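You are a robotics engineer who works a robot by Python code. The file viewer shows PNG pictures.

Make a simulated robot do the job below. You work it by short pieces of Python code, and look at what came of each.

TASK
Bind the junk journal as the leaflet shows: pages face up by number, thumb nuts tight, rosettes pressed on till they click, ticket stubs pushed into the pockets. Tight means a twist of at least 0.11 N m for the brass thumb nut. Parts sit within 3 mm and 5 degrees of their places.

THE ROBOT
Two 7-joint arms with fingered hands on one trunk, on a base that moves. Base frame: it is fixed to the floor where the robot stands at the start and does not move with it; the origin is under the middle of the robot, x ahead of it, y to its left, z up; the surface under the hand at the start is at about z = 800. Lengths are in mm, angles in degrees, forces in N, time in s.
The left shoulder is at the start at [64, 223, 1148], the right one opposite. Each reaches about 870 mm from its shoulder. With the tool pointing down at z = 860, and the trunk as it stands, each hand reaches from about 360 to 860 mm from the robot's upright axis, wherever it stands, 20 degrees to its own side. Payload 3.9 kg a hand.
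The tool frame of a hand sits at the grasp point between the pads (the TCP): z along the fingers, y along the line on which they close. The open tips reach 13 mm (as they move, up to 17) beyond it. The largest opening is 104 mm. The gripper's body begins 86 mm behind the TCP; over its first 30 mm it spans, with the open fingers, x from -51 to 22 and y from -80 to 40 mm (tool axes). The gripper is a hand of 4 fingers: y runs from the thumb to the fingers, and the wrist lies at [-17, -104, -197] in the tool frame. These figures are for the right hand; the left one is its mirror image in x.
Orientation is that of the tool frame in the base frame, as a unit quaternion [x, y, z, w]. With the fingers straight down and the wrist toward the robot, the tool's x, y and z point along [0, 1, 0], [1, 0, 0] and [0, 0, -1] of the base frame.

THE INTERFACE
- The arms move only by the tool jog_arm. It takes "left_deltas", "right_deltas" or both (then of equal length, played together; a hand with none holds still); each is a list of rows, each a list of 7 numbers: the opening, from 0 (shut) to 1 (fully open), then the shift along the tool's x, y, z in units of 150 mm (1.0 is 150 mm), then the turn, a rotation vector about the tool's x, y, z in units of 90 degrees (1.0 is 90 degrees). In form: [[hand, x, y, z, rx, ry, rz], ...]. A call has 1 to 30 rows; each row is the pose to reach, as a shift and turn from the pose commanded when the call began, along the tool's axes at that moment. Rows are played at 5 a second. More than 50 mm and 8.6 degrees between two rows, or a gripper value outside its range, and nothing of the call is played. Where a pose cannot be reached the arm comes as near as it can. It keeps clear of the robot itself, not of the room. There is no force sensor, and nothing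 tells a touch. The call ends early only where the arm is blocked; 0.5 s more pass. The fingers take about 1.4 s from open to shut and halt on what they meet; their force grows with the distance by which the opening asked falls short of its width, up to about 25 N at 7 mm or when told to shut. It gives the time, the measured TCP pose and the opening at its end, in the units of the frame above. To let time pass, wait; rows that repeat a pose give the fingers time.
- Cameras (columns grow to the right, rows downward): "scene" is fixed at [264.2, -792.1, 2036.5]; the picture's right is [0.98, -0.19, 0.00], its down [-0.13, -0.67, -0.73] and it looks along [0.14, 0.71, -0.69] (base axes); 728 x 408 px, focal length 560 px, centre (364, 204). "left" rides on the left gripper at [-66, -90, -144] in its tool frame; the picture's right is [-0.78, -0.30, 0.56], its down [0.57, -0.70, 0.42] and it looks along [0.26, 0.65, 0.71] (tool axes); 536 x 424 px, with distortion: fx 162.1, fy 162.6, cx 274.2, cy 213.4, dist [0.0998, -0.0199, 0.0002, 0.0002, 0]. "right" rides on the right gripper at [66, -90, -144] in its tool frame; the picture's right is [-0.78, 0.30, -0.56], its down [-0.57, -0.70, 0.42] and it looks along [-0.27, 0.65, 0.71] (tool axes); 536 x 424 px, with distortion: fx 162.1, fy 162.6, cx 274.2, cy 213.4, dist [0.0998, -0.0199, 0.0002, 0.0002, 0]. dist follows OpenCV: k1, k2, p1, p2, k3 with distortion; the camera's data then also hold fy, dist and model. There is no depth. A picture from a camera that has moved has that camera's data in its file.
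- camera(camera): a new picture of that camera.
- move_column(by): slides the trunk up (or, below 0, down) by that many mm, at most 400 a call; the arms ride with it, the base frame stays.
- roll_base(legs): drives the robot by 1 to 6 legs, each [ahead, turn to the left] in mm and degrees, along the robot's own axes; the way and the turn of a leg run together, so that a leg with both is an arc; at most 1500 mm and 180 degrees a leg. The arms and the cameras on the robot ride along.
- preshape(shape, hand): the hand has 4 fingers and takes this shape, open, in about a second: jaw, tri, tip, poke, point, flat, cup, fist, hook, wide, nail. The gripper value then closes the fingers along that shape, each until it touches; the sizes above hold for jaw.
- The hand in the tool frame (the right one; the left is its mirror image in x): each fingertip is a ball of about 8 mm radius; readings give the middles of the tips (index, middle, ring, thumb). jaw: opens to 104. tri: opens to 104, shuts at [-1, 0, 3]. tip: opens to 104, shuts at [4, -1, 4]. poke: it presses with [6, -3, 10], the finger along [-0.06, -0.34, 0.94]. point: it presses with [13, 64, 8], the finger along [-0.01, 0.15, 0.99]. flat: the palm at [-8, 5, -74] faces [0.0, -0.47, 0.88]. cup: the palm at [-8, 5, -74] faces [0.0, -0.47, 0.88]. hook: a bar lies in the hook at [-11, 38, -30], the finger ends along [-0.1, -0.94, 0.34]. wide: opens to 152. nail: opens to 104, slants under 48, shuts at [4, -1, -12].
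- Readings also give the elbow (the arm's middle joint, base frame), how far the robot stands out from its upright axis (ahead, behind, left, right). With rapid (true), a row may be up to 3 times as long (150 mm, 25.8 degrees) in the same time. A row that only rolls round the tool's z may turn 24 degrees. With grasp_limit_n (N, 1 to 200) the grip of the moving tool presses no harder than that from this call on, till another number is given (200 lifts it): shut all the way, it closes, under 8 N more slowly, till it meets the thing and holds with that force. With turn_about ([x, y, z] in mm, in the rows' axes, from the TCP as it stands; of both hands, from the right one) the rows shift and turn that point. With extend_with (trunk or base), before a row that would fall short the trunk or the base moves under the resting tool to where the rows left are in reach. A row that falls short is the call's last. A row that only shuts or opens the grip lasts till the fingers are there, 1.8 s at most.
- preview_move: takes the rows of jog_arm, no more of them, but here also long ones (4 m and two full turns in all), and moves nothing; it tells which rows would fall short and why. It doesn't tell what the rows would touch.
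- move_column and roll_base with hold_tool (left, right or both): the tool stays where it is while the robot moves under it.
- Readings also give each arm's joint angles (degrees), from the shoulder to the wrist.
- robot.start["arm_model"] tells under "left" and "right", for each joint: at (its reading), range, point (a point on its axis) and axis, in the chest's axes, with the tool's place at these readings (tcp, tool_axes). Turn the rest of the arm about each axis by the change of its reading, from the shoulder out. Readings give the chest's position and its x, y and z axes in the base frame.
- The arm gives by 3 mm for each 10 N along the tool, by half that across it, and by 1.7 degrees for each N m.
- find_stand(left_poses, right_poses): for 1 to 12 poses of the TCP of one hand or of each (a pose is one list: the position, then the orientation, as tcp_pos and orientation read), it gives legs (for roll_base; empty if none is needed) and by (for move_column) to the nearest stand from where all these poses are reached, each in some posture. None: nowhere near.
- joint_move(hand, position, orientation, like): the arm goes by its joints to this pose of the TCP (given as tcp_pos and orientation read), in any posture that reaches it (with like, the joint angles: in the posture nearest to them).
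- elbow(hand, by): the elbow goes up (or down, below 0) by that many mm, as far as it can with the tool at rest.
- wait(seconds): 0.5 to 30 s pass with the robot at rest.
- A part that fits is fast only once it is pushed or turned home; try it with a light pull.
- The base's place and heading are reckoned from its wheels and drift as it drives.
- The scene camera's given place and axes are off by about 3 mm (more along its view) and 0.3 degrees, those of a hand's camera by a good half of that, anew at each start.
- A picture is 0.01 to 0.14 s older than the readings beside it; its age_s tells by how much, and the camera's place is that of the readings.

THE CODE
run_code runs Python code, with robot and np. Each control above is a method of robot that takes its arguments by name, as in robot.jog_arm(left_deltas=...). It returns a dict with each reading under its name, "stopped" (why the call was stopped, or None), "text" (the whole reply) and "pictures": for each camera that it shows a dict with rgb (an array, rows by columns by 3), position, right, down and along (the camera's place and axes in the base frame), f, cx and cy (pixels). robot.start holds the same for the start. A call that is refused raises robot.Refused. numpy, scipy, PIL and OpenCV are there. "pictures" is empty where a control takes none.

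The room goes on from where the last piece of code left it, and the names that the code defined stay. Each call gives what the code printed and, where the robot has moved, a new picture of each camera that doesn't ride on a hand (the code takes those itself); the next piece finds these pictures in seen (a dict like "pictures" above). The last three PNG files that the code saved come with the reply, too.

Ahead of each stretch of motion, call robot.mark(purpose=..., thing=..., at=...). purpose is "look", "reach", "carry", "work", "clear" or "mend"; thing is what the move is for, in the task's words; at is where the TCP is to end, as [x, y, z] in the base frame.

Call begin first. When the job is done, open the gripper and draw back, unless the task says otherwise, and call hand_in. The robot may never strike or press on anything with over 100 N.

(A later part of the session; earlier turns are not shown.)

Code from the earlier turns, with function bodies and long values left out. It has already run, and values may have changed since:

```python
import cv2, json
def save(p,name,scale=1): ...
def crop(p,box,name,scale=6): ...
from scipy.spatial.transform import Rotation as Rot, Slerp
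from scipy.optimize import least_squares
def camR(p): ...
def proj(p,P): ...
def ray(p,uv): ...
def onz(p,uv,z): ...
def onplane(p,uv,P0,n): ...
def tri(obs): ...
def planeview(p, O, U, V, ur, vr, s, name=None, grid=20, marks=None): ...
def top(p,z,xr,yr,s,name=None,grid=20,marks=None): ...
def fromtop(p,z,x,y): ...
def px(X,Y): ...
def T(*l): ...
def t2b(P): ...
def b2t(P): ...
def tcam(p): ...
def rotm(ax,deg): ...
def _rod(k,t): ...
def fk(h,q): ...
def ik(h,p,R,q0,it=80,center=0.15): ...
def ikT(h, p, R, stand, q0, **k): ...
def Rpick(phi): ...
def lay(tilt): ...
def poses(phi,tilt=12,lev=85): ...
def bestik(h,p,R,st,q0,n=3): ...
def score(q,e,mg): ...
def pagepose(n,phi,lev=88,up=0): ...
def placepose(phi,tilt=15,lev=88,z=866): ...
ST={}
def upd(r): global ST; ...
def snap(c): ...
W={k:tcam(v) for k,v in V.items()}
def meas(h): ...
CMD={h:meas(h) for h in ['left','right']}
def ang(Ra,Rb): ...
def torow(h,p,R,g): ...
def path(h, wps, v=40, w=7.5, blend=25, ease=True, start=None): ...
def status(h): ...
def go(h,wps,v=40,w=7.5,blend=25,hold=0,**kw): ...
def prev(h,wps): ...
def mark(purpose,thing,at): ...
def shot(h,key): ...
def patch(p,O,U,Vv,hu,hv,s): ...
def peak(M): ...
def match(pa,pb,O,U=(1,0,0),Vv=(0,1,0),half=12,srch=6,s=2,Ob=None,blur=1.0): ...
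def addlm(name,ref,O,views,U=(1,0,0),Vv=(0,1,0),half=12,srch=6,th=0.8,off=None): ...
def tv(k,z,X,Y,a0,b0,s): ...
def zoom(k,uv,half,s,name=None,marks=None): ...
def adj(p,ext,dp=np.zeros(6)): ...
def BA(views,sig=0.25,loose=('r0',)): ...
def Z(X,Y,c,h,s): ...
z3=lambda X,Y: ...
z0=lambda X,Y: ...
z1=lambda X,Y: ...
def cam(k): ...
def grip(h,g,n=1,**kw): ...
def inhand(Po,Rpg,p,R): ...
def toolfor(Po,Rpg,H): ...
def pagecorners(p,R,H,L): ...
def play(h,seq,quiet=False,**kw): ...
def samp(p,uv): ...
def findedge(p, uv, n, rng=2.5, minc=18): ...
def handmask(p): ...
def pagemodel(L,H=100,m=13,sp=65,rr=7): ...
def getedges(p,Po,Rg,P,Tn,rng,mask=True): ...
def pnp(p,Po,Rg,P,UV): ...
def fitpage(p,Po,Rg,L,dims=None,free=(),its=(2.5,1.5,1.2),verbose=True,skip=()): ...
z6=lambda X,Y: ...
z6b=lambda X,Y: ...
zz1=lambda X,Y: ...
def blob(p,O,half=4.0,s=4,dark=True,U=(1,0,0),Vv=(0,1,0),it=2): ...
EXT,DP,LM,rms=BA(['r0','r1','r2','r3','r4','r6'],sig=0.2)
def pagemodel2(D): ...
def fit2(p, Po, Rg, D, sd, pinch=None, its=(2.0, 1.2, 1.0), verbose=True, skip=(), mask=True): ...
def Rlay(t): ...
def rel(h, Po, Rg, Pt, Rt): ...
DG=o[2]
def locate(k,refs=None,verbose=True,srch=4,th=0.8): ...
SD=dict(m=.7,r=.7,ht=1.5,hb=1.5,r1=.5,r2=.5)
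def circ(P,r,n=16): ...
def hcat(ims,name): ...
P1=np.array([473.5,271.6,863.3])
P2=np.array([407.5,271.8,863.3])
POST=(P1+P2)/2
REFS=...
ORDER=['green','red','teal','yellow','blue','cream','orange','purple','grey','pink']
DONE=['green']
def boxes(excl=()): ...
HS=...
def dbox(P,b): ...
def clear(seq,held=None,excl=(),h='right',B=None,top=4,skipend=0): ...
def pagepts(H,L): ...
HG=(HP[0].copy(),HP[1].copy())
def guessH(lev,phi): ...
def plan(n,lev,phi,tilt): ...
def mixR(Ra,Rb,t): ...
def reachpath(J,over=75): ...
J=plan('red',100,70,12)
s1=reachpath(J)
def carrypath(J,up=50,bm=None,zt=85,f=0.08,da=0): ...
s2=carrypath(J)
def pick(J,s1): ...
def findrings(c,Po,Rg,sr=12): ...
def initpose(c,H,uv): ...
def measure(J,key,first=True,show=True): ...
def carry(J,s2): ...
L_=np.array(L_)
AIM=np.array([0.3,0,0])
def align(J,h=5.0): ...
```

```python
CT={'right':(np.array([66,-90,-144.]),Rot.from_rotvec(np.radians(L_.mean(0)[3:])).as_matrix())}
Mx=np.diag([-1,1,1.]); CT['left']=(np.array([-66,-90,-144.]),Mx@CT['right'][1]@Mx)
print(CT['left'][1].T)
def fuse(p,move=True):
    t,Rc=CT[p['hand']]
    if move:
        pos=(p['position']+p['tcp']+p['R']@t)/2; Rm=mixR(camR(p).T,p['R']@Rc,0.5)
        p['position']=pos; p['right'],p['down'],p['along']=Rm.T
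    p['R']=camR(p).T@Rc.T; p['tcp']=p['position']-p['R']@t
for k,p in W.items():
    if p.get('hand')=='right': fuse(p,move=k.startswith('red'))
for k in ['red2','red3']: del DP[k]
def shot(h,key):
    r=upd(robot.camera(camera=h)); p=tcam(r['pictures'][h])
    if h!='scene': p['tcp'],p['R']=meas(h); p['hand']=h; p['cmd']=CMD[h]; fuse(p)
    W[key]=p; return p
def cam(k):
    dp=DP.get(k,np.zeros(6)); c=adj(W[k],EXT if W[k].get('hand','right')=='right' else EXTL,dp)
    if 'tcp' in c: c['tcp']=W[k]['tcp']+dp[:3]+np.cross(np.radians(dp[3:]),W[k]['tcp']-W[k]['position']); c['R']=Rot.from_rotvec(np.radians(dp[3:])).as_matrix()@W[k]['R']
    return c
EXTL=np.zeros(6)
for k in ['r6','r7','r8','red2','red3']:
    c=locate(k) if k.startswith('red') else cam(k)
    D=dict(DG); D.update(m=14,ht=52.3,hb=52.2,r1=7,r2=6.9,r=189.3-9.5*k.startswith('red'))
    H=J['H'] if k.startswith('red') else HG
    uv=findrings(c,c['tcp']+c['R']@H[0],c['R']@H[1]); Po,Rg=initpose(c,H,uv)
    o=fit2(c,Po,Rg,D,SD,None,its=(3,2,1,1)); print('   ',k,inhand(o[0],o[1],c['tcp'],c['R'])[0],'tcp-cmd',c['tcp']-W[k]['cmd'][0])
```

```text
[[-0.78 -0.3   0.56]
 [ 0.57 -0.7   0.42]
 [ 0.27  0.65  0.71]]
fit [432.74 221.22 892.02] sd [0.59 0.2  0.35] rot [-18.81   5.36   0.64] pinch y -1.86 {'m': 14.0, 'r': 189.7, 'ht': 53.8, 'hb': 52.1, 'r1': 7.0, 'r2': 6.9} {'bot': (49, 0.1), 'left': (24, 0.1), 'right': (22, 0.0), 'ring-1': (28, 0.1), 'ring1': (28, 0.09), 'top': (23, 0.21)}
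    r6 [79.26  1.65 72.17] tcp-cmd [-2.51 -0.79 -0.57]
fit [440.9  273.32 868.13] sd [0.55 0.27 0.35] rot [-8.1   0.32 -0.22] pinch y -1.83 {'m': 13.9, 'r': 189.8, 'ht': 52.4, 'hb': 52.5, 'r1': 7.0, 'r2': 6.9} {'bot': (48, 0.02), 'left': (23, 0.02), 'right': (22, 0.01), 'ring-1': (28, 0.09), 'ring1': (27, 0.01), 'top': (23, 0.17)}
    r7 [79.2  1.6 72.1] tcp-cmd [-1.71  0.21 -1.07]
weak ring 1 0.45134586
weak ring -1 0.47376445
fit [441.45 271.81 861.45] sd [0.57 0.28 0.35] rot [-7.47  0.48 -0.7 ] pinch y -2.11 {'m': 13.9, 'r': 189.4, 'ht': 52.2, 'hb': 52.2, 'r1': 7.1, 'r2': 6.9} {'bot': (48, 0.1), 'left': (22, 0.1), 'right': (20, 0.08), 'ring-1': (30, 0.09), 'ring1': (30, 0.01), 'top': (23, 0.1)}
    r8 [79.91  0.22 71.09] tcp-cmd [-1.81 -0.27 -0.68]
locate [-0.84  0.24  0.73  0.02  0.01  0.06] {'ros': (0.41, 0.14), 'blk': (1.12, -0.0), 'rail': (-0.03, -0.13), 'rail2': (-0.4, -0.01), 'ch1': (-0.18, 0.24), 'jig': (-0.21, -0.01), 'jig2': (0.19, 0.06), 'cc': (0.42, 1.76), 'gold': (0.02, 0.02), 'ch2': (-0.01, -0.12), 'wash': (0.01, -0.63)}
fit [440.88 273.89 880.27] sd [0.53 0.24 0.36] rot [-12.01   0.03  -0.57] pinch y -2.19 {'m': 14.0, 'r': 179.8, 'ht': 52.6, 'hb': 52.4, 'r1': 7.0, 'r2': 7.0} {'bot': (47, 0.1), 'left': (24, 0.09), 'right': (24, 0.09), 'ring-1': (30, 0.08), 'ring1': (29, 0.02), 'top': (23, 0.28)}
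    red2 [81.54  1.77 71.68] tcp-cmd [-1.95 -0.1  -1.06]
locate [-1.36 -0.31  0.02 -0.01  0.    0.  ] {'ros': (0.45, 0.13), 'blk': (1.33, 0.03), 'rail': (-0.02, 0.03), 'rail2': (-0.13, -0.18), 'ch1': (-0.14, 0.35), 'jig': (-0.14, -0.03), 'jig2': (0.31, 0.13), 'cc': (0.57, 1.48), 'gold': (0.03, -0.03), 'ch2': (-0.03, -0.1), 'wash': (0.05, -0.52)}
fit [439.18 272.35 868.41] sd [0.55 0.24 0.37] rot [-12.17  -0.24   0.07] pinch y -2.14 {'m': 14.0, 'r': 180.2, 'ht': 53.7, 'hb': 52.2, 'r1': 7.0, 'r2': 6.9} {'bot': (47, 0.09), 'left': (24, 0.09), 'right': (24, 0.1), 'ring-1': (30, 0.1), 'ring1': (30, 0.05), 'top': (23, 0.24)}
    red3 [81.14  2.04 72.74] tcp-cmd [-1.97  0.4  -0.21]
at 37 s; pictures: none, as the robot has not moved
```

```python
PIN=(-2.05,0.3); SD=dict(m=.4,r=.6,hb=.8,r1=.3,r2=.3)
def pfit(J,c,first):
    D=dict(DG); D.update(m=14,ht=52.3,hb=52.25,r1=7,r2=6.9,r=189.6-9.5*ORDER.index(J['n']))
    Po,Rg=c['tcp']+c['R']@J['H'][0],c['R']@J['H'][1]
    if first:
        uv=findrings(c,Po,Rg); Po,Rg=initpose(c,J['H'],uv)
        Po,Rg=fit2(c,Po,Rg,D,SD,PIN,its=(3,2,1.2,1),verbose=False,skip=('top',))[:2]
    o=fit2(c,Po,Rg,D,SD,PIN,its=(1.5,1,1),skip=('top',))
    J['H']=inhand(o[0],o[1],c['tcp'],c['R']); J['Po'],J['Rp']=o[:2]; J['c']=c
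    print('in hand',J['H'][0],'off',o[0]-POST,'tcp-cmd',c['tcp']-c['cmd'][0]); return o
def measure(J,key,first=True,show=True):
    shot('right',key); locate(key,verbose=False); c=cam(key); print('dp',DP[key])
    o=pfit(J,c,first)
    if show: zoom(key,(255,235),(100,75),5,'a.png',np.vstack([o[3],proj(c,circ(P1-[0,0,8],3)),proj(c,circ(P1-[0,0,15],3))]))
    return o
o=pfit(J,cam('red2'),False); o=pfit(J,cam('red3'),False)
def thread(J,depth=3.5,gain=0.9):
    p,R=rel('right',J['Po'],J['Rp'],np.r_[(POST+AIM)[:2],J['Po'][2]],Rlay(J['tilt']))
    p0,R0=CMD['right']; p=p0+(p-p0)*gain; R=mixR(R0,R,gain); dz=J['Po'][2]-(POST[2]-depth); print('corr',p-p0,dz)
    play('right',[(p-[0,0,dz*f],R,0) for f in (0.05,0.25,0.55,0.85,1.0)])
    k=J['n']+'4'; shot('right',k)
    hcat([zoom(J['n']+'3',(195,222),(25,35),10),zoom(k,(195,222),(25,35),10)],'b.png')
thread(J)
```

```text
fit [440.68 273.98 880.12] sd [0.39 0.18 0.26] rot [-12.02   0.04  -0.57] pinch y -2.07 {'m': 14.0, 'r': 180.0, 'hb': 52.4, 'r1': 7.0, 'r2': 6.9} {'bot': (47, 0.09), 'left': (24, 0.07), 'right': (24, 0.09), 'ring-1': (30, 0.03), 'ring1': (29, 0.07)}
in hand [81.56  1.88 71.92] off [ 0.18  2.28 16.82] tcp-cmd [-1.95 -0.1  -1.06]
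fit [439.06 272.41 868.33] sd [0.39 0.18 0.26] rot [-12.16  -0.22   0.07] pinch y -2.04 {'m': 14.0, 'r': 180.4, 'hb': 52.2, 'r1': 7.0, 'r2': 6.9} {'bot': (47, 0.09), 'left': (24, 0.09), 'right': (24, 0.05), 'ring-1': (30, 0.09), 'ring1': (30, 0.03)}
in hand [81.16  2.1  72.89] off [-1.44  0.71  5.03] tcp-cmd [-1.97  0.4  -0.21]
corr [ 1.17 -0.87 -0.39] 8.528036095756761
right tcp [479.36 172.12 879.8 ] meas-cmd [-1.33  1.13  0.33] rot [ 0.07 -0.09  0.05] gap 0.0 q [  64.   50.  -80.   77.  -56.   92. -113.] chest z 1146.6 t 38.4
at 38 s; pictures: scene, b.png
```

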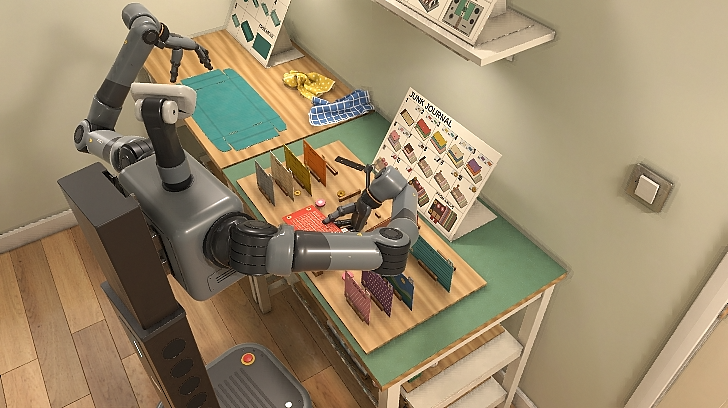

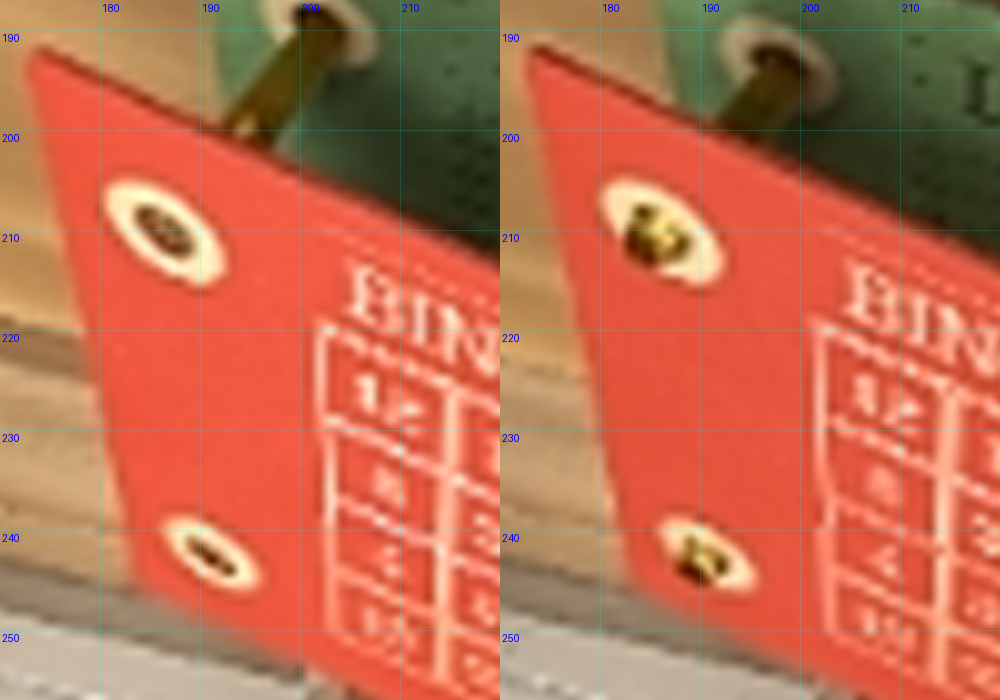

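```python
def release(J,down=6.5,dt=1.5,g=0.09):
    Po=J['Po'].copy(); p0,R0=CMD['right']; Pn=np.r_[POST[:2],POST[2]-3.5]
    p,R=rel('right',Pn,Rlay(J['tilt']),Pn-[0,0,down],Rlay(J['tilt']+dt)); print('release tcp',p)
    play('right',[((p0+p)/2,mixR(R0,R,.5),0),(p,R,0)],quiet=True)
    mark('clear','page %d (%s)'%(ORDER.index(J['n'])+1,J['n']),p-R[:,2]*45+[0,0,25])
    grip('right',g)
    DONE.append(J['n'])
    go('right',[(p-R[:,2]*30,R,g),(p-R[:,2]*45+[0,0,25],R,0.2)],v=14,blend=8)
    k=J['n']+'5'; shot('right',k); zoom(k,(260,225),(110,95),4,'c.png')
release(J)
REFS=[(n,'red3',O,hf) for n,_,O,hf in REFS]
J=plan('teal',100,70,12); s1=reachpath(J); s2=carrypath(J); print(len(s1),len(s2),J['pg'])
clear(s1,excl=['teal']); clear(s2,pagepts(J['H'],J['L']),excl=['teal'])
r=prev('right',(s1+s2)[::2][:30])
```

```text
release tcp [480.69 171.54 875.59]
right tcp [479.91 171.89 876.1 ] meas-cmd [-0.78  0.35  0.51] rot [ 0.34 -0.11 -0.12] gap 9.1 q [  65.   49.  -80.   76.  -57.   92. -112.] chest z 1146.7 t 40.3
[[8.8, 10.5, 3.8], [-11.3, 9.1, 2.1], [-29.7, 8.9, 0.1], [-0.1, -12.4, 2.7]]
right tcp [520.6  155.66 907.3 ] meas-cmd [-1.84 -0.33  0.35] rot [-0.14 -0.04 -0.03] gap 18.0 q [  68.   48.  -79.   68.  -55.   99. -116.] chest z 1146.7 t 42.1
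14 19 [ 654.   -110.65  903.  ]
[(('hand', 'cover'), (36.6, 0)), (('hand', 'board'), (51.3, 0)), (('hand', 'blue'), (54.4, 4)), (('hand', 'stack'), (60.3, 0))]
[(('held', 'post0'), (17.0, 17)), (('held', 'post1'), (17.0, 17)), (('held', 'cover'), (18.7, 0)), (('hand', 'stack'), (20.0, 17))]
every row is in reach
right fingertips at the last pose, as now bent (base frame): [[374.0, 349.0, 881.0], [375.0, 330.0, 883.0], [379.0, 310.0, 885.0], [370.0, 344.0, 919.0]]
at 42 s; pictures: scene, c.png
```

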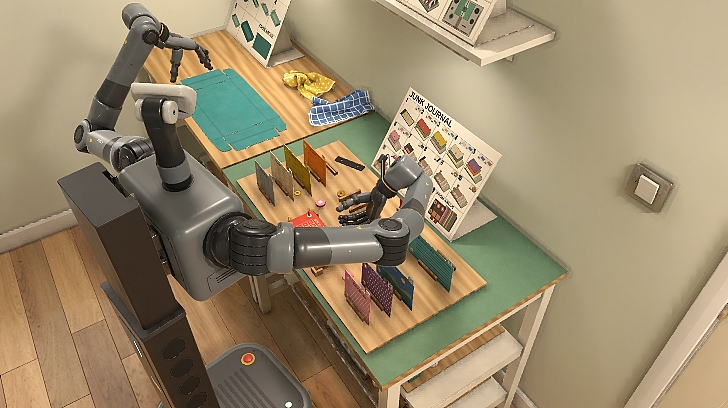

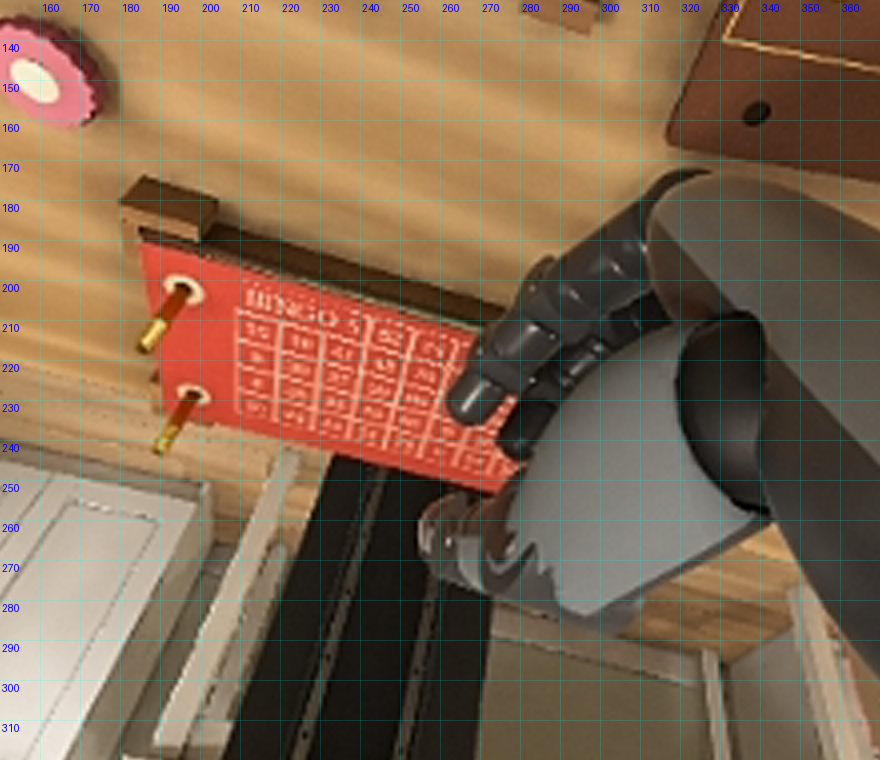

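```python
def checkpinch(J):
    c=cam(J['n']+'1'); uv=findrings(c,c['tcp']+c['R']@J['H'][0],c['R']@J['H'][1])
    Po,Rg=initpose(c,J['H'],uv); d=inhand(Po,Rg,c['tcp'],c['R'])[0]-J['H'][0]; print('pinch check',d)
    assert np.linalg.norm(d)<10
def pick(J,s1):
    k=ORDER.index(J['n'])+1
    mark('reach','page %d (%s)'%(k,J['n']),J['pg'])
    play('right',s1); grip('right',0); shot('right',J['n']+'1')
    zoom(J['n']+'1',(265,240),(110,95),3,'c.png'); checkpinch(J)
pick(J,s1); o=carry(J,s2)
```

```text
right tcp [ 652.17 -112.41  903.9 ] meas-cmd [-1.83 -1.76  0.9 ] rot [0.19 0.1  0.22] gap 26.7 q [  48.  106.  -72.  104.  -69.   22. -162.] chest z 1148.1 t 45.4
right tcp [ 652.41 -112.61  903.7 ] meas-cmd [-1.59 -1.96  0.7 ] rot [ 0.15 -0.06  0.25] gap 0.2 q [  48.  106.  -72.  104.  -68.   22. -163.] chest z 1148.1 t 47.9
[[7.4, 4.2, 4.6], [-10.7, 4.7, 1.9], [-30.1, 4.2, 0.6], [0.2, -8.1, 2.3]]
weak ring -1 0.53818965
pinch check [ 3.33 -3.15 -1.36]
right tcp [476.43 174.19 900.6 ] meas-cmd [-2.87  0.64 -0.01] rot [ 0.16 -0.01 -0.28] gap 0.2 q [  64.   51.  -76.   79.  -57.   94. -110.] chest z 1145.0 t 52.2
dp [-0.58  0.03  0.37 -0.04  0.01  0.11]
fit [435.   272.74 880.24] sd [0.41 0.19 0.27] rot [-12.33  -0.97   0.83] pinch y -2.41 {'m': 14.0, 'r': 171.0, 'hb': 52.2, 'r1': 7.0, 'r2': 7.1} {'bot': (43, 0.0), 'left': (24, 0.05), 'right': (24, 0.05), 'ring-1': (29, 0.08), 'ring1': (25, 0.09)}
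in hand [78.41  2.27 75.78] off [-5.5   1.04 16.94] tcp-cmd [-3.04  0.24 -0.3 ]
at 52 s; pictures: scene, c.png, a.png
```

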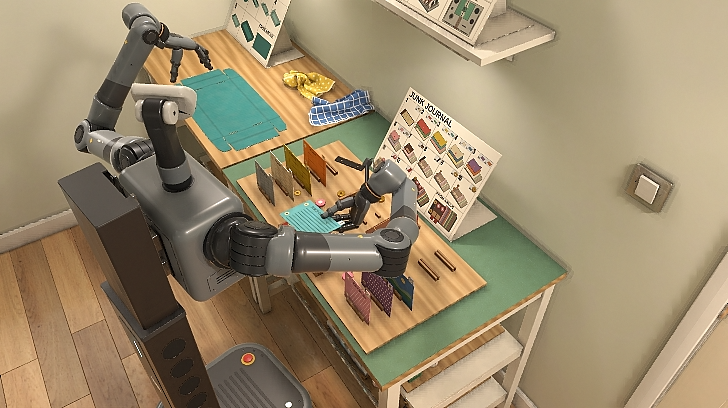

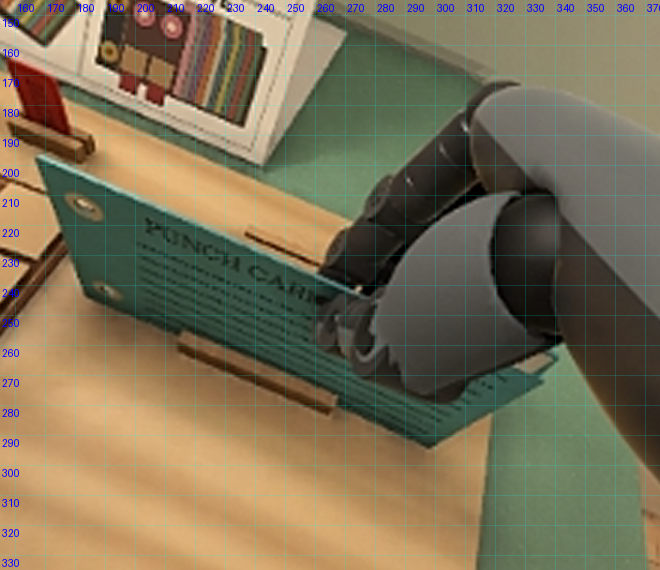

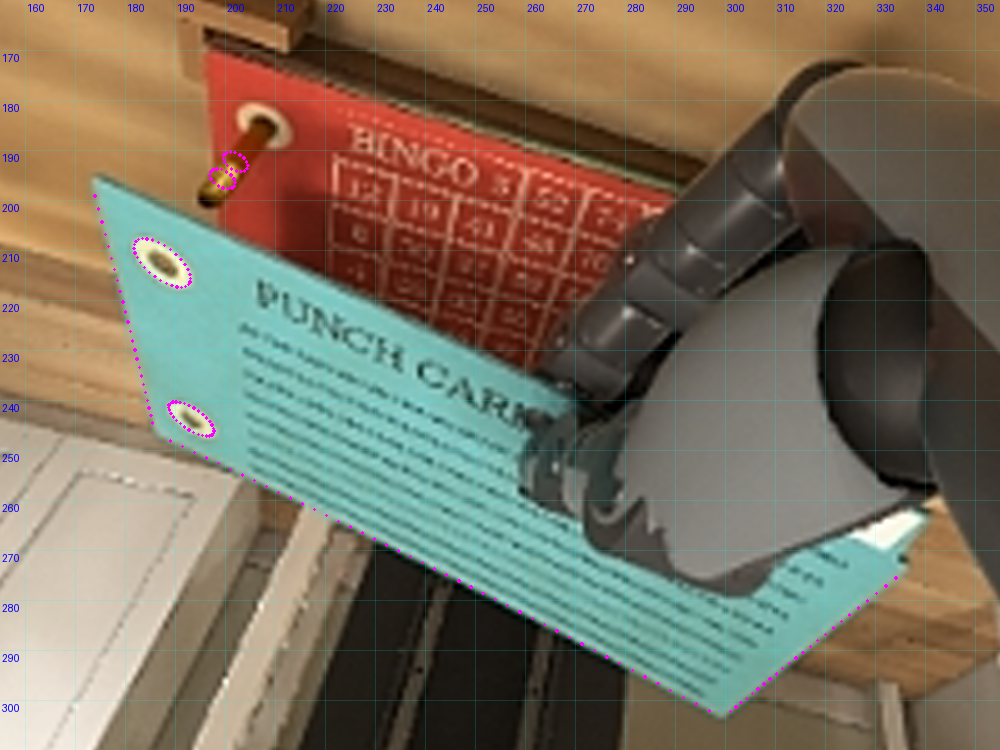

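```python
def seat(J):
    o=align(J)
    off=J['Po']-POST-AIM; assert np.abs(off[:2]).max()<2.5 and off[2]>2.5
    thread(J)
seat(J)
```

```text
right tcp [482.6  171.32 888.3 ] meas-cmd [-0.84 -0.22  0.87] rot [-0.27 -0.01  0.2 ] gap 0.2 q [  63.   50.  -76.   77.  -57.   93. -111.] chest z 1144.9 t 53.1
dp [-1.54  0.51 -0.89  0.04  0.05  0.06]
fit [440.2  271.42 867.  ] sd [0.42 0.19 0.27] rot [-12.31   0.08   0.15] pinch y -2.41 {'m': 14.0, 'r': 170.9, 'hb': 52.3, 'r1': 7.0, 'r2': 7.1} {'bot': (44, 0.1), 'left': (24, 0.1), 'right': (24, 0.02), 'ring-1': (28, 0.07), 'ring1': (24, 0.07)}
in hand [78.39  2.25 75.74] off [-0.3  -0.28  3.7 ] tcp-cmd [-3.07  0.38 -1.08]
corr [-0.03 -0.08 -0.43] 7.200281056788413
right tcp [481.52 171.33 879.9 ] meas-cmd [-1.89 -0.13  0.1 ] rot [-0.08 -0.2   0.15] gap 0.2 q [  62.   50.  -77.   77.  -57.   92. -112.] chest z 1147.5 t 54.3
at 54 s; pictures: scene, b.png
```

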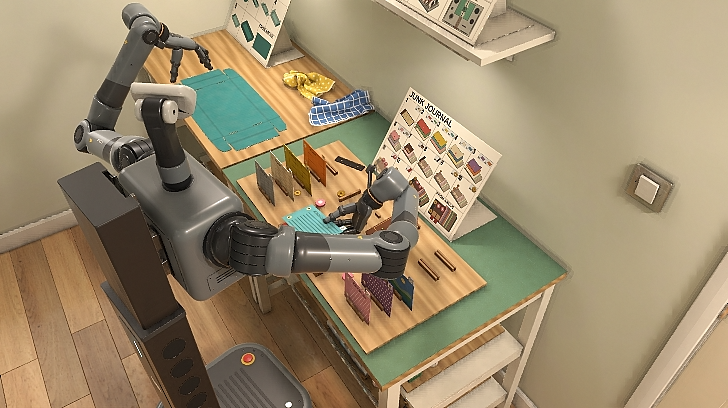

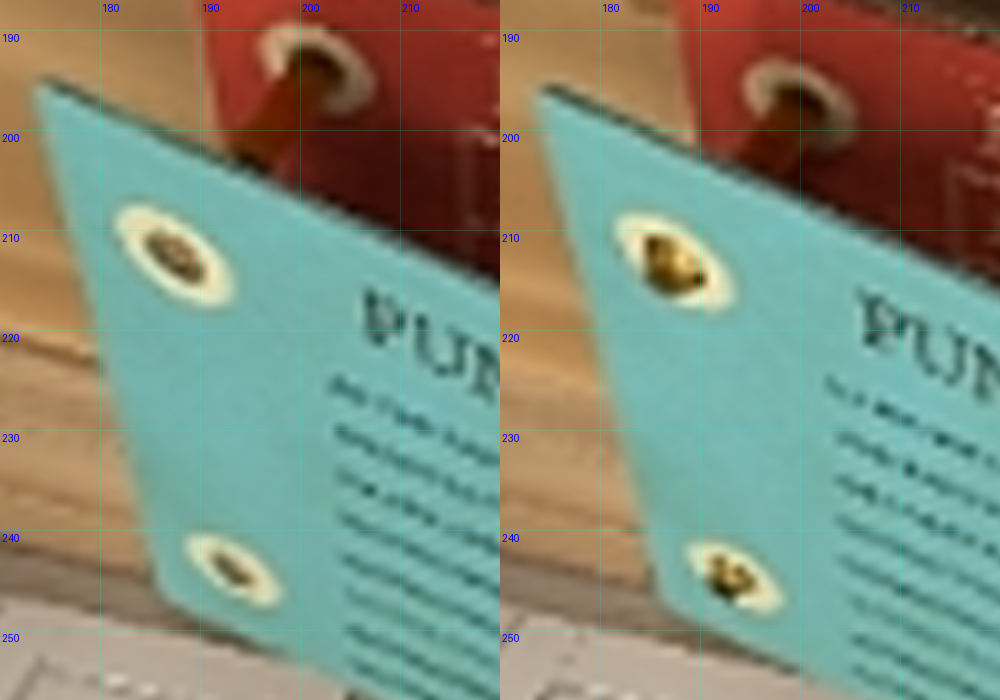

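```python
release(J)
def prep(n,lev,phi,tilt,**k):
    J=plan(n,lev,phi,tilt); J['ph']=J['ph']+[2.5,-1.2,1]
    s1=reachpath(J); s2=carrypath(J,**k); print(len(s1),len(s2),J['pg'],J['ph'])
    clear(s1,excl=[n]); clear(s2,pagepts(J['H'],J['L']),excl=[n],top=6)
    r=prev('right',(s1+s2)[::-2][::-1][:30]); return J,s1,s2
J,s1,s2=prep('yellow',100,70,12)
```

```text
release tcp [483.41 172.02 875.92]
right tcp [481.93 170.74 875.6 ] meas-cmd [-1.49 -1.29 -0.32] rot [ 0.01 -0.18  0.04] gap 8.1 q [  63.   49.  -78.   76.  -58.   92. -111.] chest z 1147.5 t 56.3
[[8.2, 9.3, 4.3], [-10.9, 10.7, 2.2], [-29.9, 7.8, 1.7], [-0.3, -13.1, 1.7]]
right tcp [524.62 155.19 906.2 ] meas-cmd [-0.14 -0.1  -0.64] rot [ 0.01 -0.18  0.04] gap 21.0 q [  66.   48.  -77.   68.  -56.   99. -115.] chest z 1147.5 t 58.0
15 18 [537.  419.4 903. ] [481.8  172.35 901.61]
[(('hand', 'orangetab'), (0.1, 13)), (('hand', 'orange'), (8.6, 13)), (('hand', 'creamtab'), (14.5, 13)), (('hand', 'cream'), (22.4, 13))]
[(('held', 'post0'), (17.7, 16)), (('held', 'post1'), (17.7, 16)), (('hand', 'stack'), (20.7, 16)), (('hand', 'orangetab'), (21.9, 0)), (('hand', 'orange'), (32.1, 0)), (('hand', 'board'), (35.6, 16))]
every row is in reach
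right fingertips at the last pose, as now bent (base frame): [[377.0, 348.0, 882.0], [378.0, 330.0, 884.0], [381.0, 310.0, 885.0], [373.0, 344.0, 920.0]]
at 58 s; pictures: scene, c.png
```

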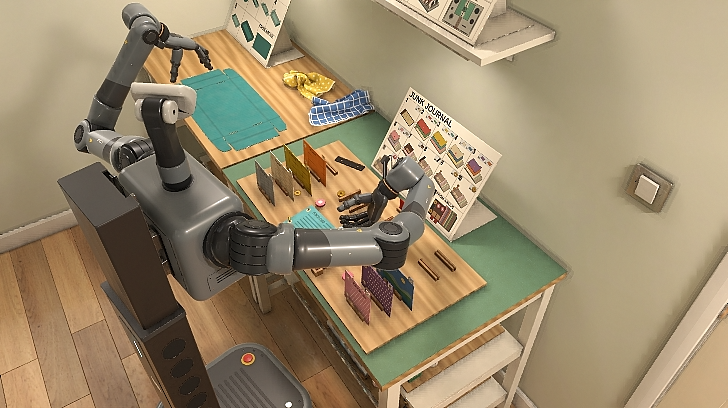

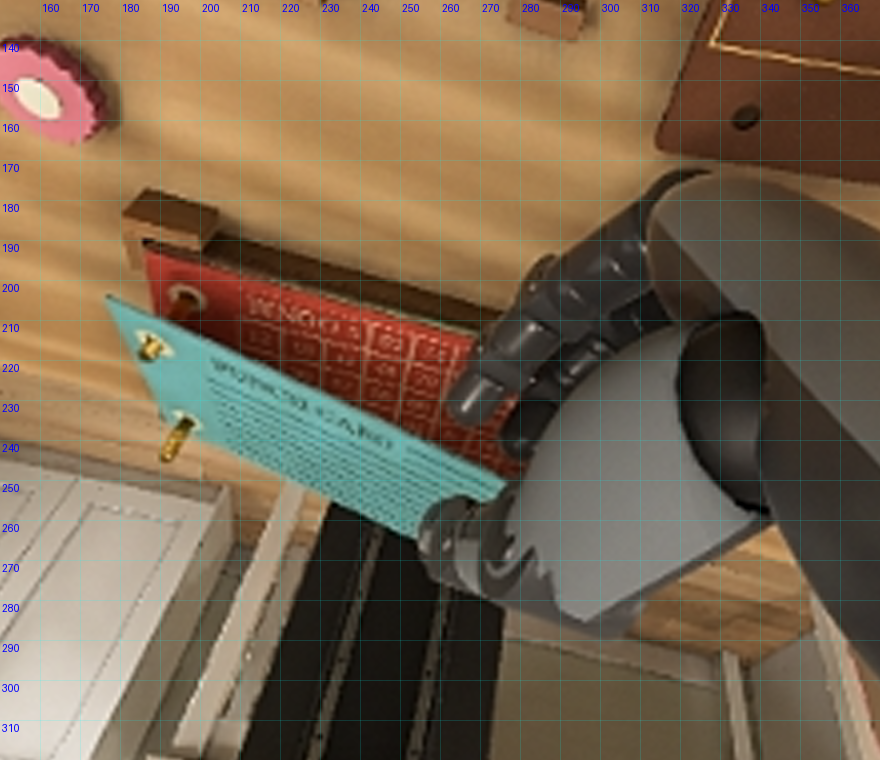

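```python
locate('teal5'); c=cam('teal5')
zc=lambda X,Y:Z(X,Y,(260,225),(110,95),4)
h1=zc(153,346); h2=zc(184,423)
def onpost(c,uv,P):
    zs=np.arange(825,866,0.1); e=np.linalg.norm(proj(c,np.c_[np.full(len(zs),P[0]),np.full(len(zs),P[1]),zs])-uv,axis=1); return zs[e.argmin()],e.min()
print(onpost(c,h1,P1),onpost(c,h2,P2))
z1_,z2_=onpost(c,h1,P1)[0],onpost(c,h2,P2)[0]
Rg=rotm([0,1,0],-np.degrees(np.arcsin((z1_-z2_)/66)))@Rlay(4); Po=np.r_[POST[:2],(z1_+z2_)/2]
def f(x):
    R=Rg@rotm([1,0,0],x[0]); E=np.array([[52,y,0] for y in np.arange(14,-120,-.5)])@R.T+Po; u=proj(c,E)
    return [np.linalg.norm(u-zc(*q),axis=1).min() for q in [(107,296),(300,391),(500,481)]]
xs=np.arange(-15,15,.25); x=xs[np.argmin([sum(f([x])) for x in xs])]; print(x,f([x])); Rg=Rg@rotm([1,0,0],x)
print(np.array([[52,14,0],[52,-168,0],[-52,-168,0],[-52,14,0],[45,-60,0],[45,-100,0]])@Rg.T+Po)
zoom('teal5',(215,230),(60,45),9,'a.png'); crop(seen['scene'],(280,190,360,270),'b.png',9)
```

```text
locate [-0.5   0.17  0.07 -0.01  0.04  0.05] {'ros': (-0.04, 0.14), 'blk': (-2.01, 1.25), 'rail': (0.11, 1.18), 'rail2': (0.19, 0.95), 'ch1': (0.1, 0.02), 'jig': (-0.31, -0.11), 'jig2': (-0.12, -0.05), 'cc': (-0.56, -0.19), 'gold': (-0.21, -0.08), 'ch2': (0.11, 0.05)}
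(np.float64(857.7000000000074), np.float64(0.06899649153321494)) (np.float64(845.5000000000047), np.float64(0.4668584526027148))
-8.0 [np.float64(1.5047882024025971), np.float64(0.1782007281607285), np.float64(8.750412158720412)]
[[492.19 285.21 858.36]
 [484.58 107.19 895.43]
 [382.38 107.55 876.21]
 [389.98 285.58 839.14]
 [482.22 212.85 872.14]
 [480.55 173.73 880.29]]
at 58 s; pictures: a.png, b.png
```

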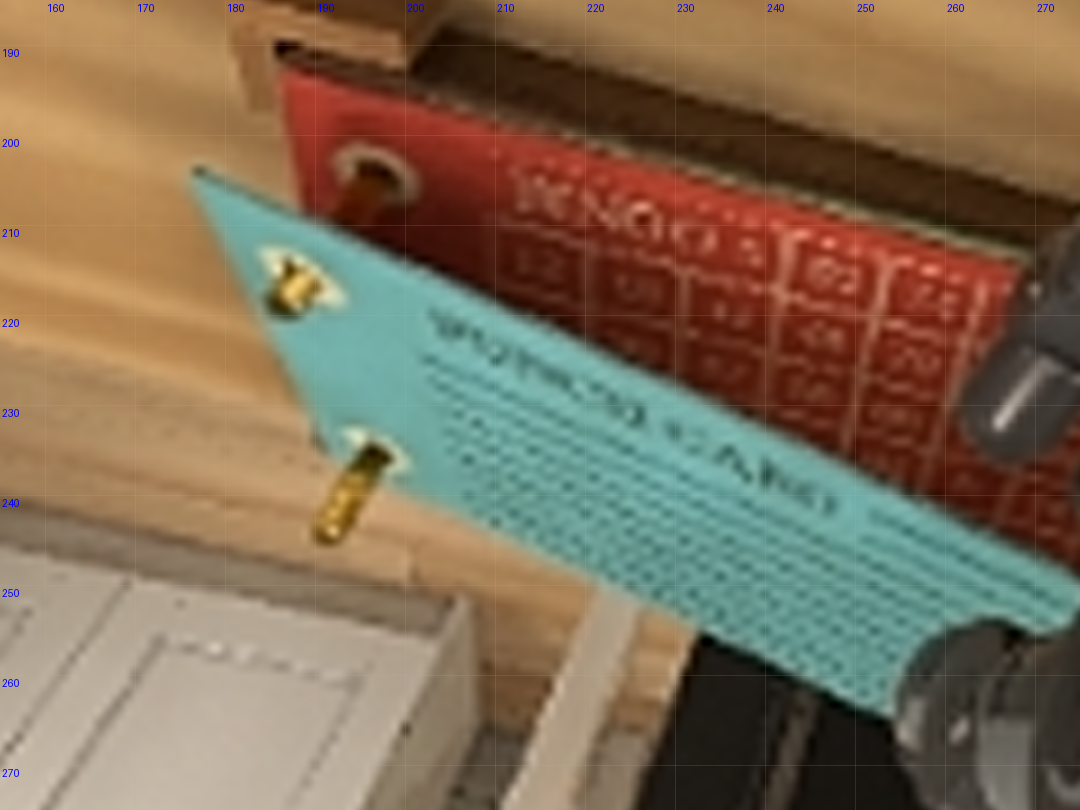

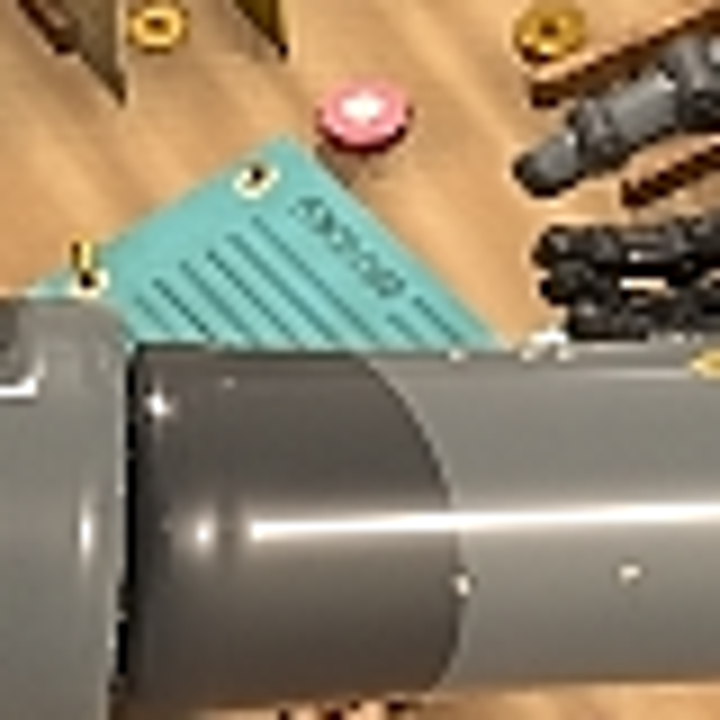

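```python
D=dict(DG); D.update(m=14,ht=52.3,hb=52.25,r1=7,r2=6.9,r=170.6)
Rg0=rotm([0,1,0],-np.degrees(np.arcsin((z1_-z2_)/66)))@Rlay(0)
def f(x):
    R=Rg0@rotm([1,0,0],x); E=np.array([[52,y,0] for y in np.arange(14,-170,-.3)])@R.T+Po; u=proj(c,E)
    E2=np.array([[-52,y,0] for y in np.arange(14,-170,-.3)])@R.T+Po; u2=proj(c,E2)
    return [np.linalg.norm(u-zc(*q),axis=1).min() for q in [(107,296),(300,391),(500,481)]]+[np.linalg.norm(u2-np.array([253.6,264.5]),axis=1).min()]
for x in np.arange(-16,6,2): print(x,np.round(f(x),1))
```

```text
-16 [0.8 2.9 7.7 5.8]
-14 [1.2 1.5 4.3 3.6]
-12 [1.5 0.  1.  1.4]
-10 [1.8 1.4 2.2 0.8]
-8 [2.1 2.8 5.4 3. ]
-6 [2.4 4.1 8.5 5.1]
-4 [ 2.7  5.5 11.5  7.2]
-2 [ 3.   6.8 14.5  9.2]
0 [ 3.3  8.  17.3 11.2]
2 [ 3.5  9.3 20.2 13.2]
4 [ 3.8 10.5 22.9 15.1]
at 58 s; pictures: none, as the robot has not moved
```

```python
RTAP=mixR(J['Rh'],J['Rg'],0.5); print(RTAP)
X=HS[:,:3]@RTAP.T; print((X[:7,2]-HS[:7,3]).round(1),X[:4].round(1))
mark('mend','page 3 (teal), wedged on the posts',[483,225,860])
go('right',[([505,195,930],mixR(CMD['right'][1],RTAP,.6),0.05),([483,225,905],RTAP,0),([483,225,886],RTAP,0)],v=30)
go('right',[([483,225,868],RTAP,0)],v=6)
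shot('right','tap1'); zoom('tap1',(230,225),(110,95),5,'a.png')
```

```text
[[ 0.27  0.74 -0.62]
 [ 0.94 -0.08  0.32]
 [ 0.19 -0.67 -0.72]]
[-14.9 -18.3 -19.1  -4.1  -6.2 -14.2 -12.9] [[  5.3   7.3  -6.9]
 [  0.5  -9.7 -10.3]
 [ -2.2 -28.9 -11.1]
 [ -8.5   1.7   3.9]]
right tcp [481.49 223.48 885.  ] meas-cmd [-1.51 -1.52 -1.  ] rot [0.01 0.11 0.12] gap 0.0 q [ 74.  56. -78. 104. -87.  69. -94.] chest z 1142.6 t 60.0
right tcp [482.12 223.44 868.  ] meas-cmd [-0.88 -1.56  0.  ] rot [ 0.1   0.1  -0.09] gap 0.0 q [ 73.  55. -78. 103. -88.  68. -94.] chest z 1142.6 t 61.5
at 62 s; pictures: scene, a.png
```

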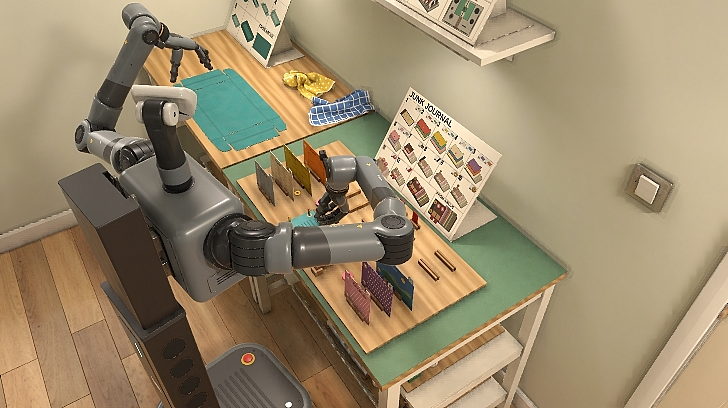

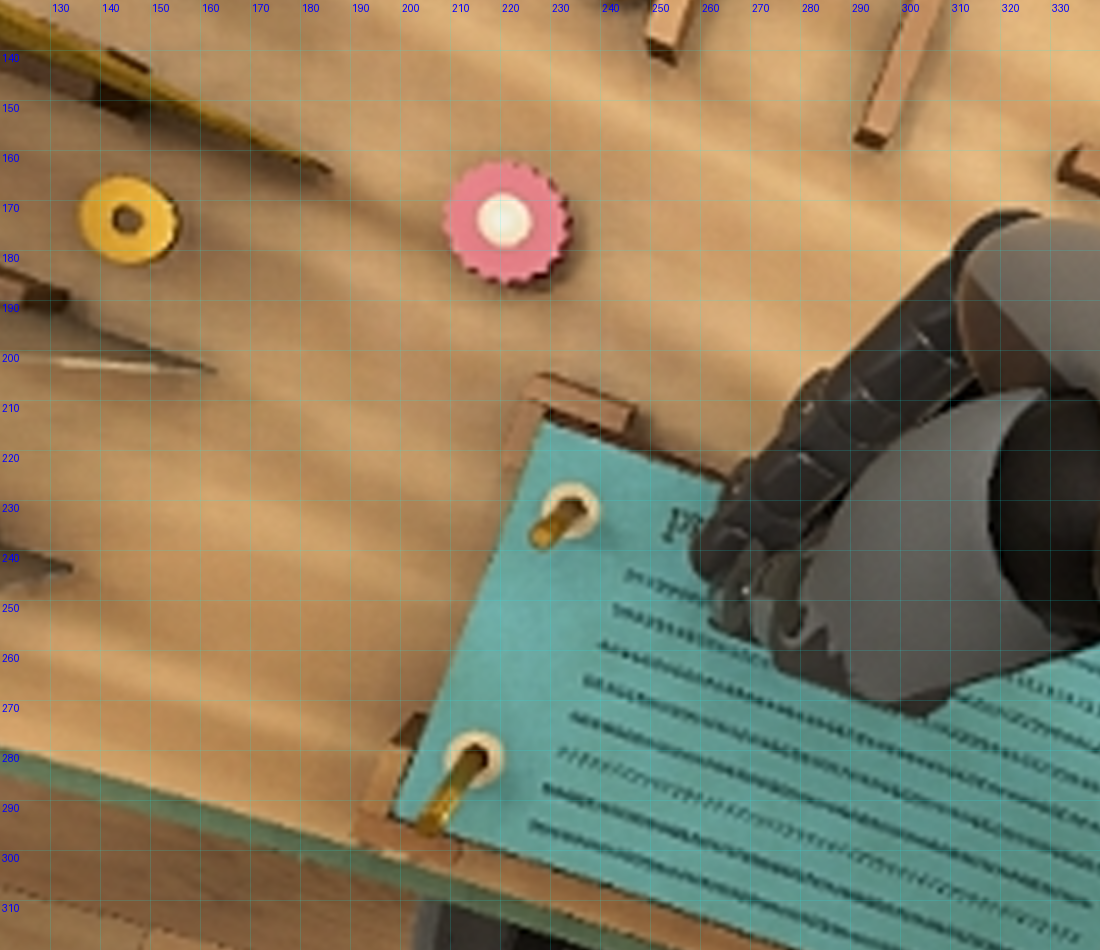

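```python
locate('tap1',verbose=False); c=cam('tap1'); zc=lambda X,Y:Z(X,Y,(230,225),(110,95),5)
print(onpost(c,zc(571,510),P1),onpost(c,zc(475,759),P2))
def reachpath(J,over=75,g=0.2):
    p,R=CMD['right']; pg,Rg=J['pg'],J['Rg']; top_=pg+[0,0,over]
    m=p+(top_-p)*0.3; m[2]=max(p[2]+60,975)
    return path('right',[(m,mixR(R,Rg,0.35),g),(top_,Rg,g),(pg,Rg,g)],v=40,w=7.5)
def prep(n,lev,phi,tilt,da=0,g=0.2,**k):
    J=plan(n,lev,phi,tilt); J['ph']=J['ph']+[2.5,-1.2,1]; J['pg']=J['pg']+[da,0,0]
    s1=reachpath(J,g=g); s2=carrypath(J,**k); print(len(s1),len(s2),J['pg'],J['ph'])
    clear(s1[2:],excl=[n]); clear(s2,pagepts(J['H'],J['L']),excl=[n],top=6)
    r=prev('right',(s1+s2)[::-2][::-1][:30]); return J,s1,s2
J,s1,s2=prep('yellow',100,77,12,da=-1,g=0.18)
print([s[0].round() for s in s1[:4]])
```

```text
(np.float64(830.9000000000013), np.float64(0.25486086103107325)) (np.float64(833.700000000002), np.float64(0.6344579248646098))
10 18 [536.  419.4 903. ] [481.8  172.35 901.61]
[(('hand', 'orangetab'), (5.4, 6)), (('hand', 'orange'), (14.4, 6)), (('hand', 'creamtab'), (18.3, 6)), (('hand', 'cream'), (24.3, 6))]
[(('held', 'post0'), (17.7, 16)), (('held', 'post1'), (17.7, 16)), (('hand', 'stack'), (22.4, 16)), (('hand', 'orangetab'), (27.1, 0)), (('hand', 'board'), (35.2, 16)), (('hand', 'orange'), (37.4, 0))]
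every row is in reach
right fingertips at the last pose, as now bent (base frame): [[375.0, 348.0, 896.0], [377.0, 330.0, 898.0], [383.0, 312.0, 901.0], [378.0, 340.0, 902.0]]
[array([486., 235., 887.]), array([491., 253., 919.]), array([495., 270., 951.]), array([502., 296., 974.])]
at 64 s; pictures: scene
```

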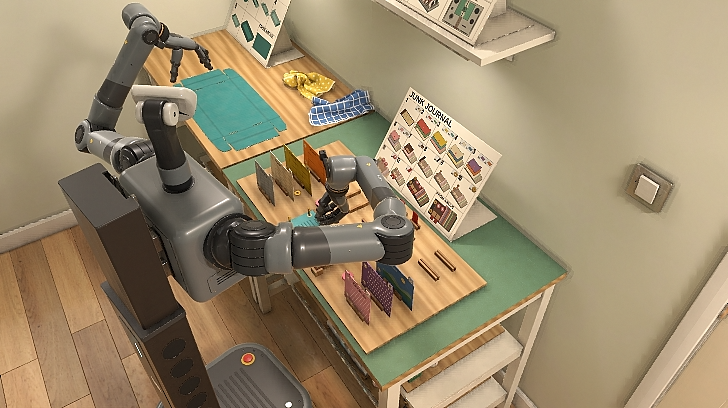

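```python
pick(J,s1); o=carry(J,s2)
```

```text
right tcp [535.24 419.49 903.1 ] meas-cmd [-0.76  0.09  0.1 ] rot [-0.23 -0.24 -0.05] gap 18.1 q [  98.   18.  -86.   84. -121.   73.  -71.] chest z 1142.6 t 66.0
right tcp [535.43 419.41 902.9 ] meas-cmd [-0.57  0.01 -0.1 ] rot [-0.04 -0.15  0.22] gap 0.1 q [  98.   18.  -86.   84. -121.   73.  -71.] chest z 1142.6 t 67.7
[[6.9, 4.1, 2.5], [-11.4, 5.6, 4.0], [-29.9, 4.2, 1.1], [-1.2, -8.0, 2.2]]
weak ring 1 0.3773752
weak ring -1 0.44601035
pinch check [  3.64  -6.67 -10.32]
Traceback (most recent call last):
  File "code48", line 2, in <module>
    pick(J,s1); o=carry(J,s2)
    ~~~~^^^^^^
  File "code41", line 10, in pick
    zoom(J['n']+'1',(265,240),(110,95),3,'c.png'); checkpinch(J)
                                                   ~~~~~~~~~~^^^
  File "code41", line 5, in checkpinch
    assert np.linalg.norm(d)<10
           ^^^^^^^^^^^^^^^^^^^^
AssertionError
at 68 s; pictures: scene, c.png
```

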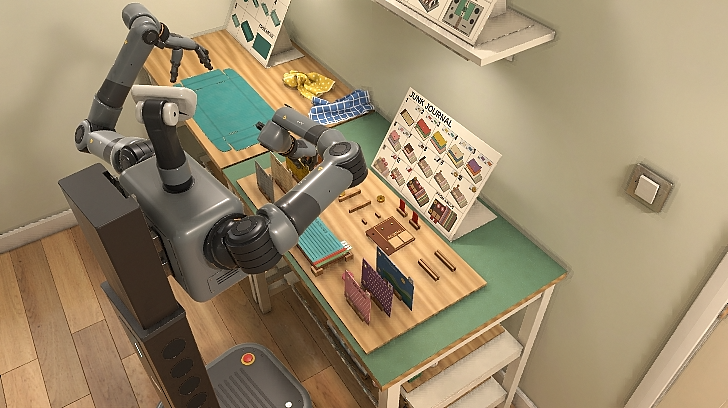

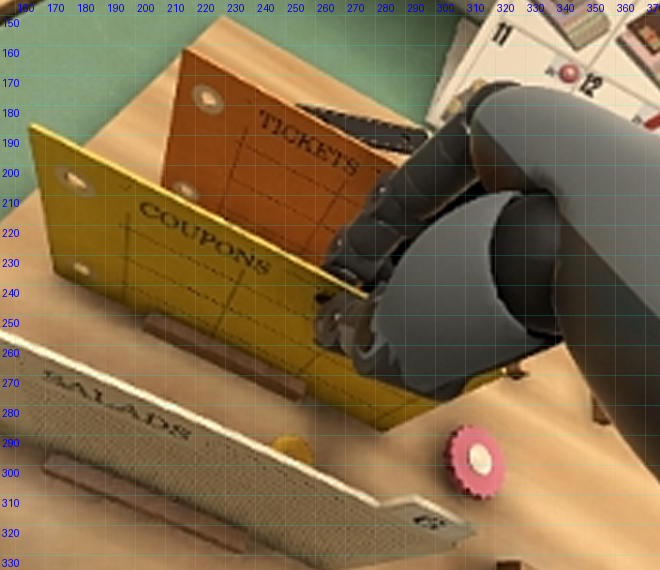

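```python
def findrings(c,Po,Rg,sr=11):
    out=[]
    base=np.median(patch(c,Po-Rg[:,1]*2,Rg[:,1],Rg[:,0],5,8,2)[0].reshape(-1,3),0)
    for sx in(1,-1):
        O=Po+Rg[:,0]*33*sx; s=3
        A,ok=patch(c,O,Rg[:,1],Rg[:,0],sr+11,sr+11,s)
        yy,xx=(np.mgrid[:61,:61]-30)/s; rr=np.hypot(xx,yy); T=cv2.GaussianBlur(((rr>3.7)&(rr<7)).astype(np.float32),(0,0),3)
        best=None
        for g in [A[...,0]+A[...,1],A[...,2],A.sum(2)]:
            M=cv2.matchTemplate(np.ascontiguousarray(g,dtype=np.float32),T,cv2.TM_CCOEFF_NORMED); pk=peak(M); cc=(M.shape[0]-1)/2
            if pk is not None and (best is None or pk[2]>best[2]): best=pk
        pk=best
        out.append(proj(c,O+(pk[0]-cc)/s*Rg[:,1]+(pk[1]-cc)/s*Rg[:,0]))
        if pk[2]<0.55: print('weak ring',sx,pk[2])
    return np.array(out)
def checkpinch(J):
    f=np.array(ST['right_fingertips']); assert f[3,1]>-11 and f[0,1]<9
o=carry(J,s2)
```

```text
right tcp [481.13 172.47 901.3 ] meas-cmd [-0.67  0.12 -0.31] rot [-0.01  0.   -0.1 ] gap 0.1 q [  73.   48.  -87.   75.  -52.   96. -117.] chest z 1140.4 t 72.0
dp [-1.69  0.49  0.27  0.01  0.05  0.09]
fit [441.69 271.92 879.27] sd [0.48 0.16 0.31] rot [-13.53  -1.2   -0.69] pinch y -1.99 {'m': 14.0, 'r': 160.8, 'hb': 52.2, 'r1': 6.9, 'r2': 6.9} {'bot': (42, 0.01), 'left': (24, 0.1), 'right': (16, 0.0), 'ring-1': (27, 0.09), 'ring1': (21, 0.1)}
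in hand [89.49  5.14 62.35] off [ 1.19  0.22 15.97] tcp-cmd [-2.63 -0.39  0.58]
at 72 s; pictures: scene, a.png
```

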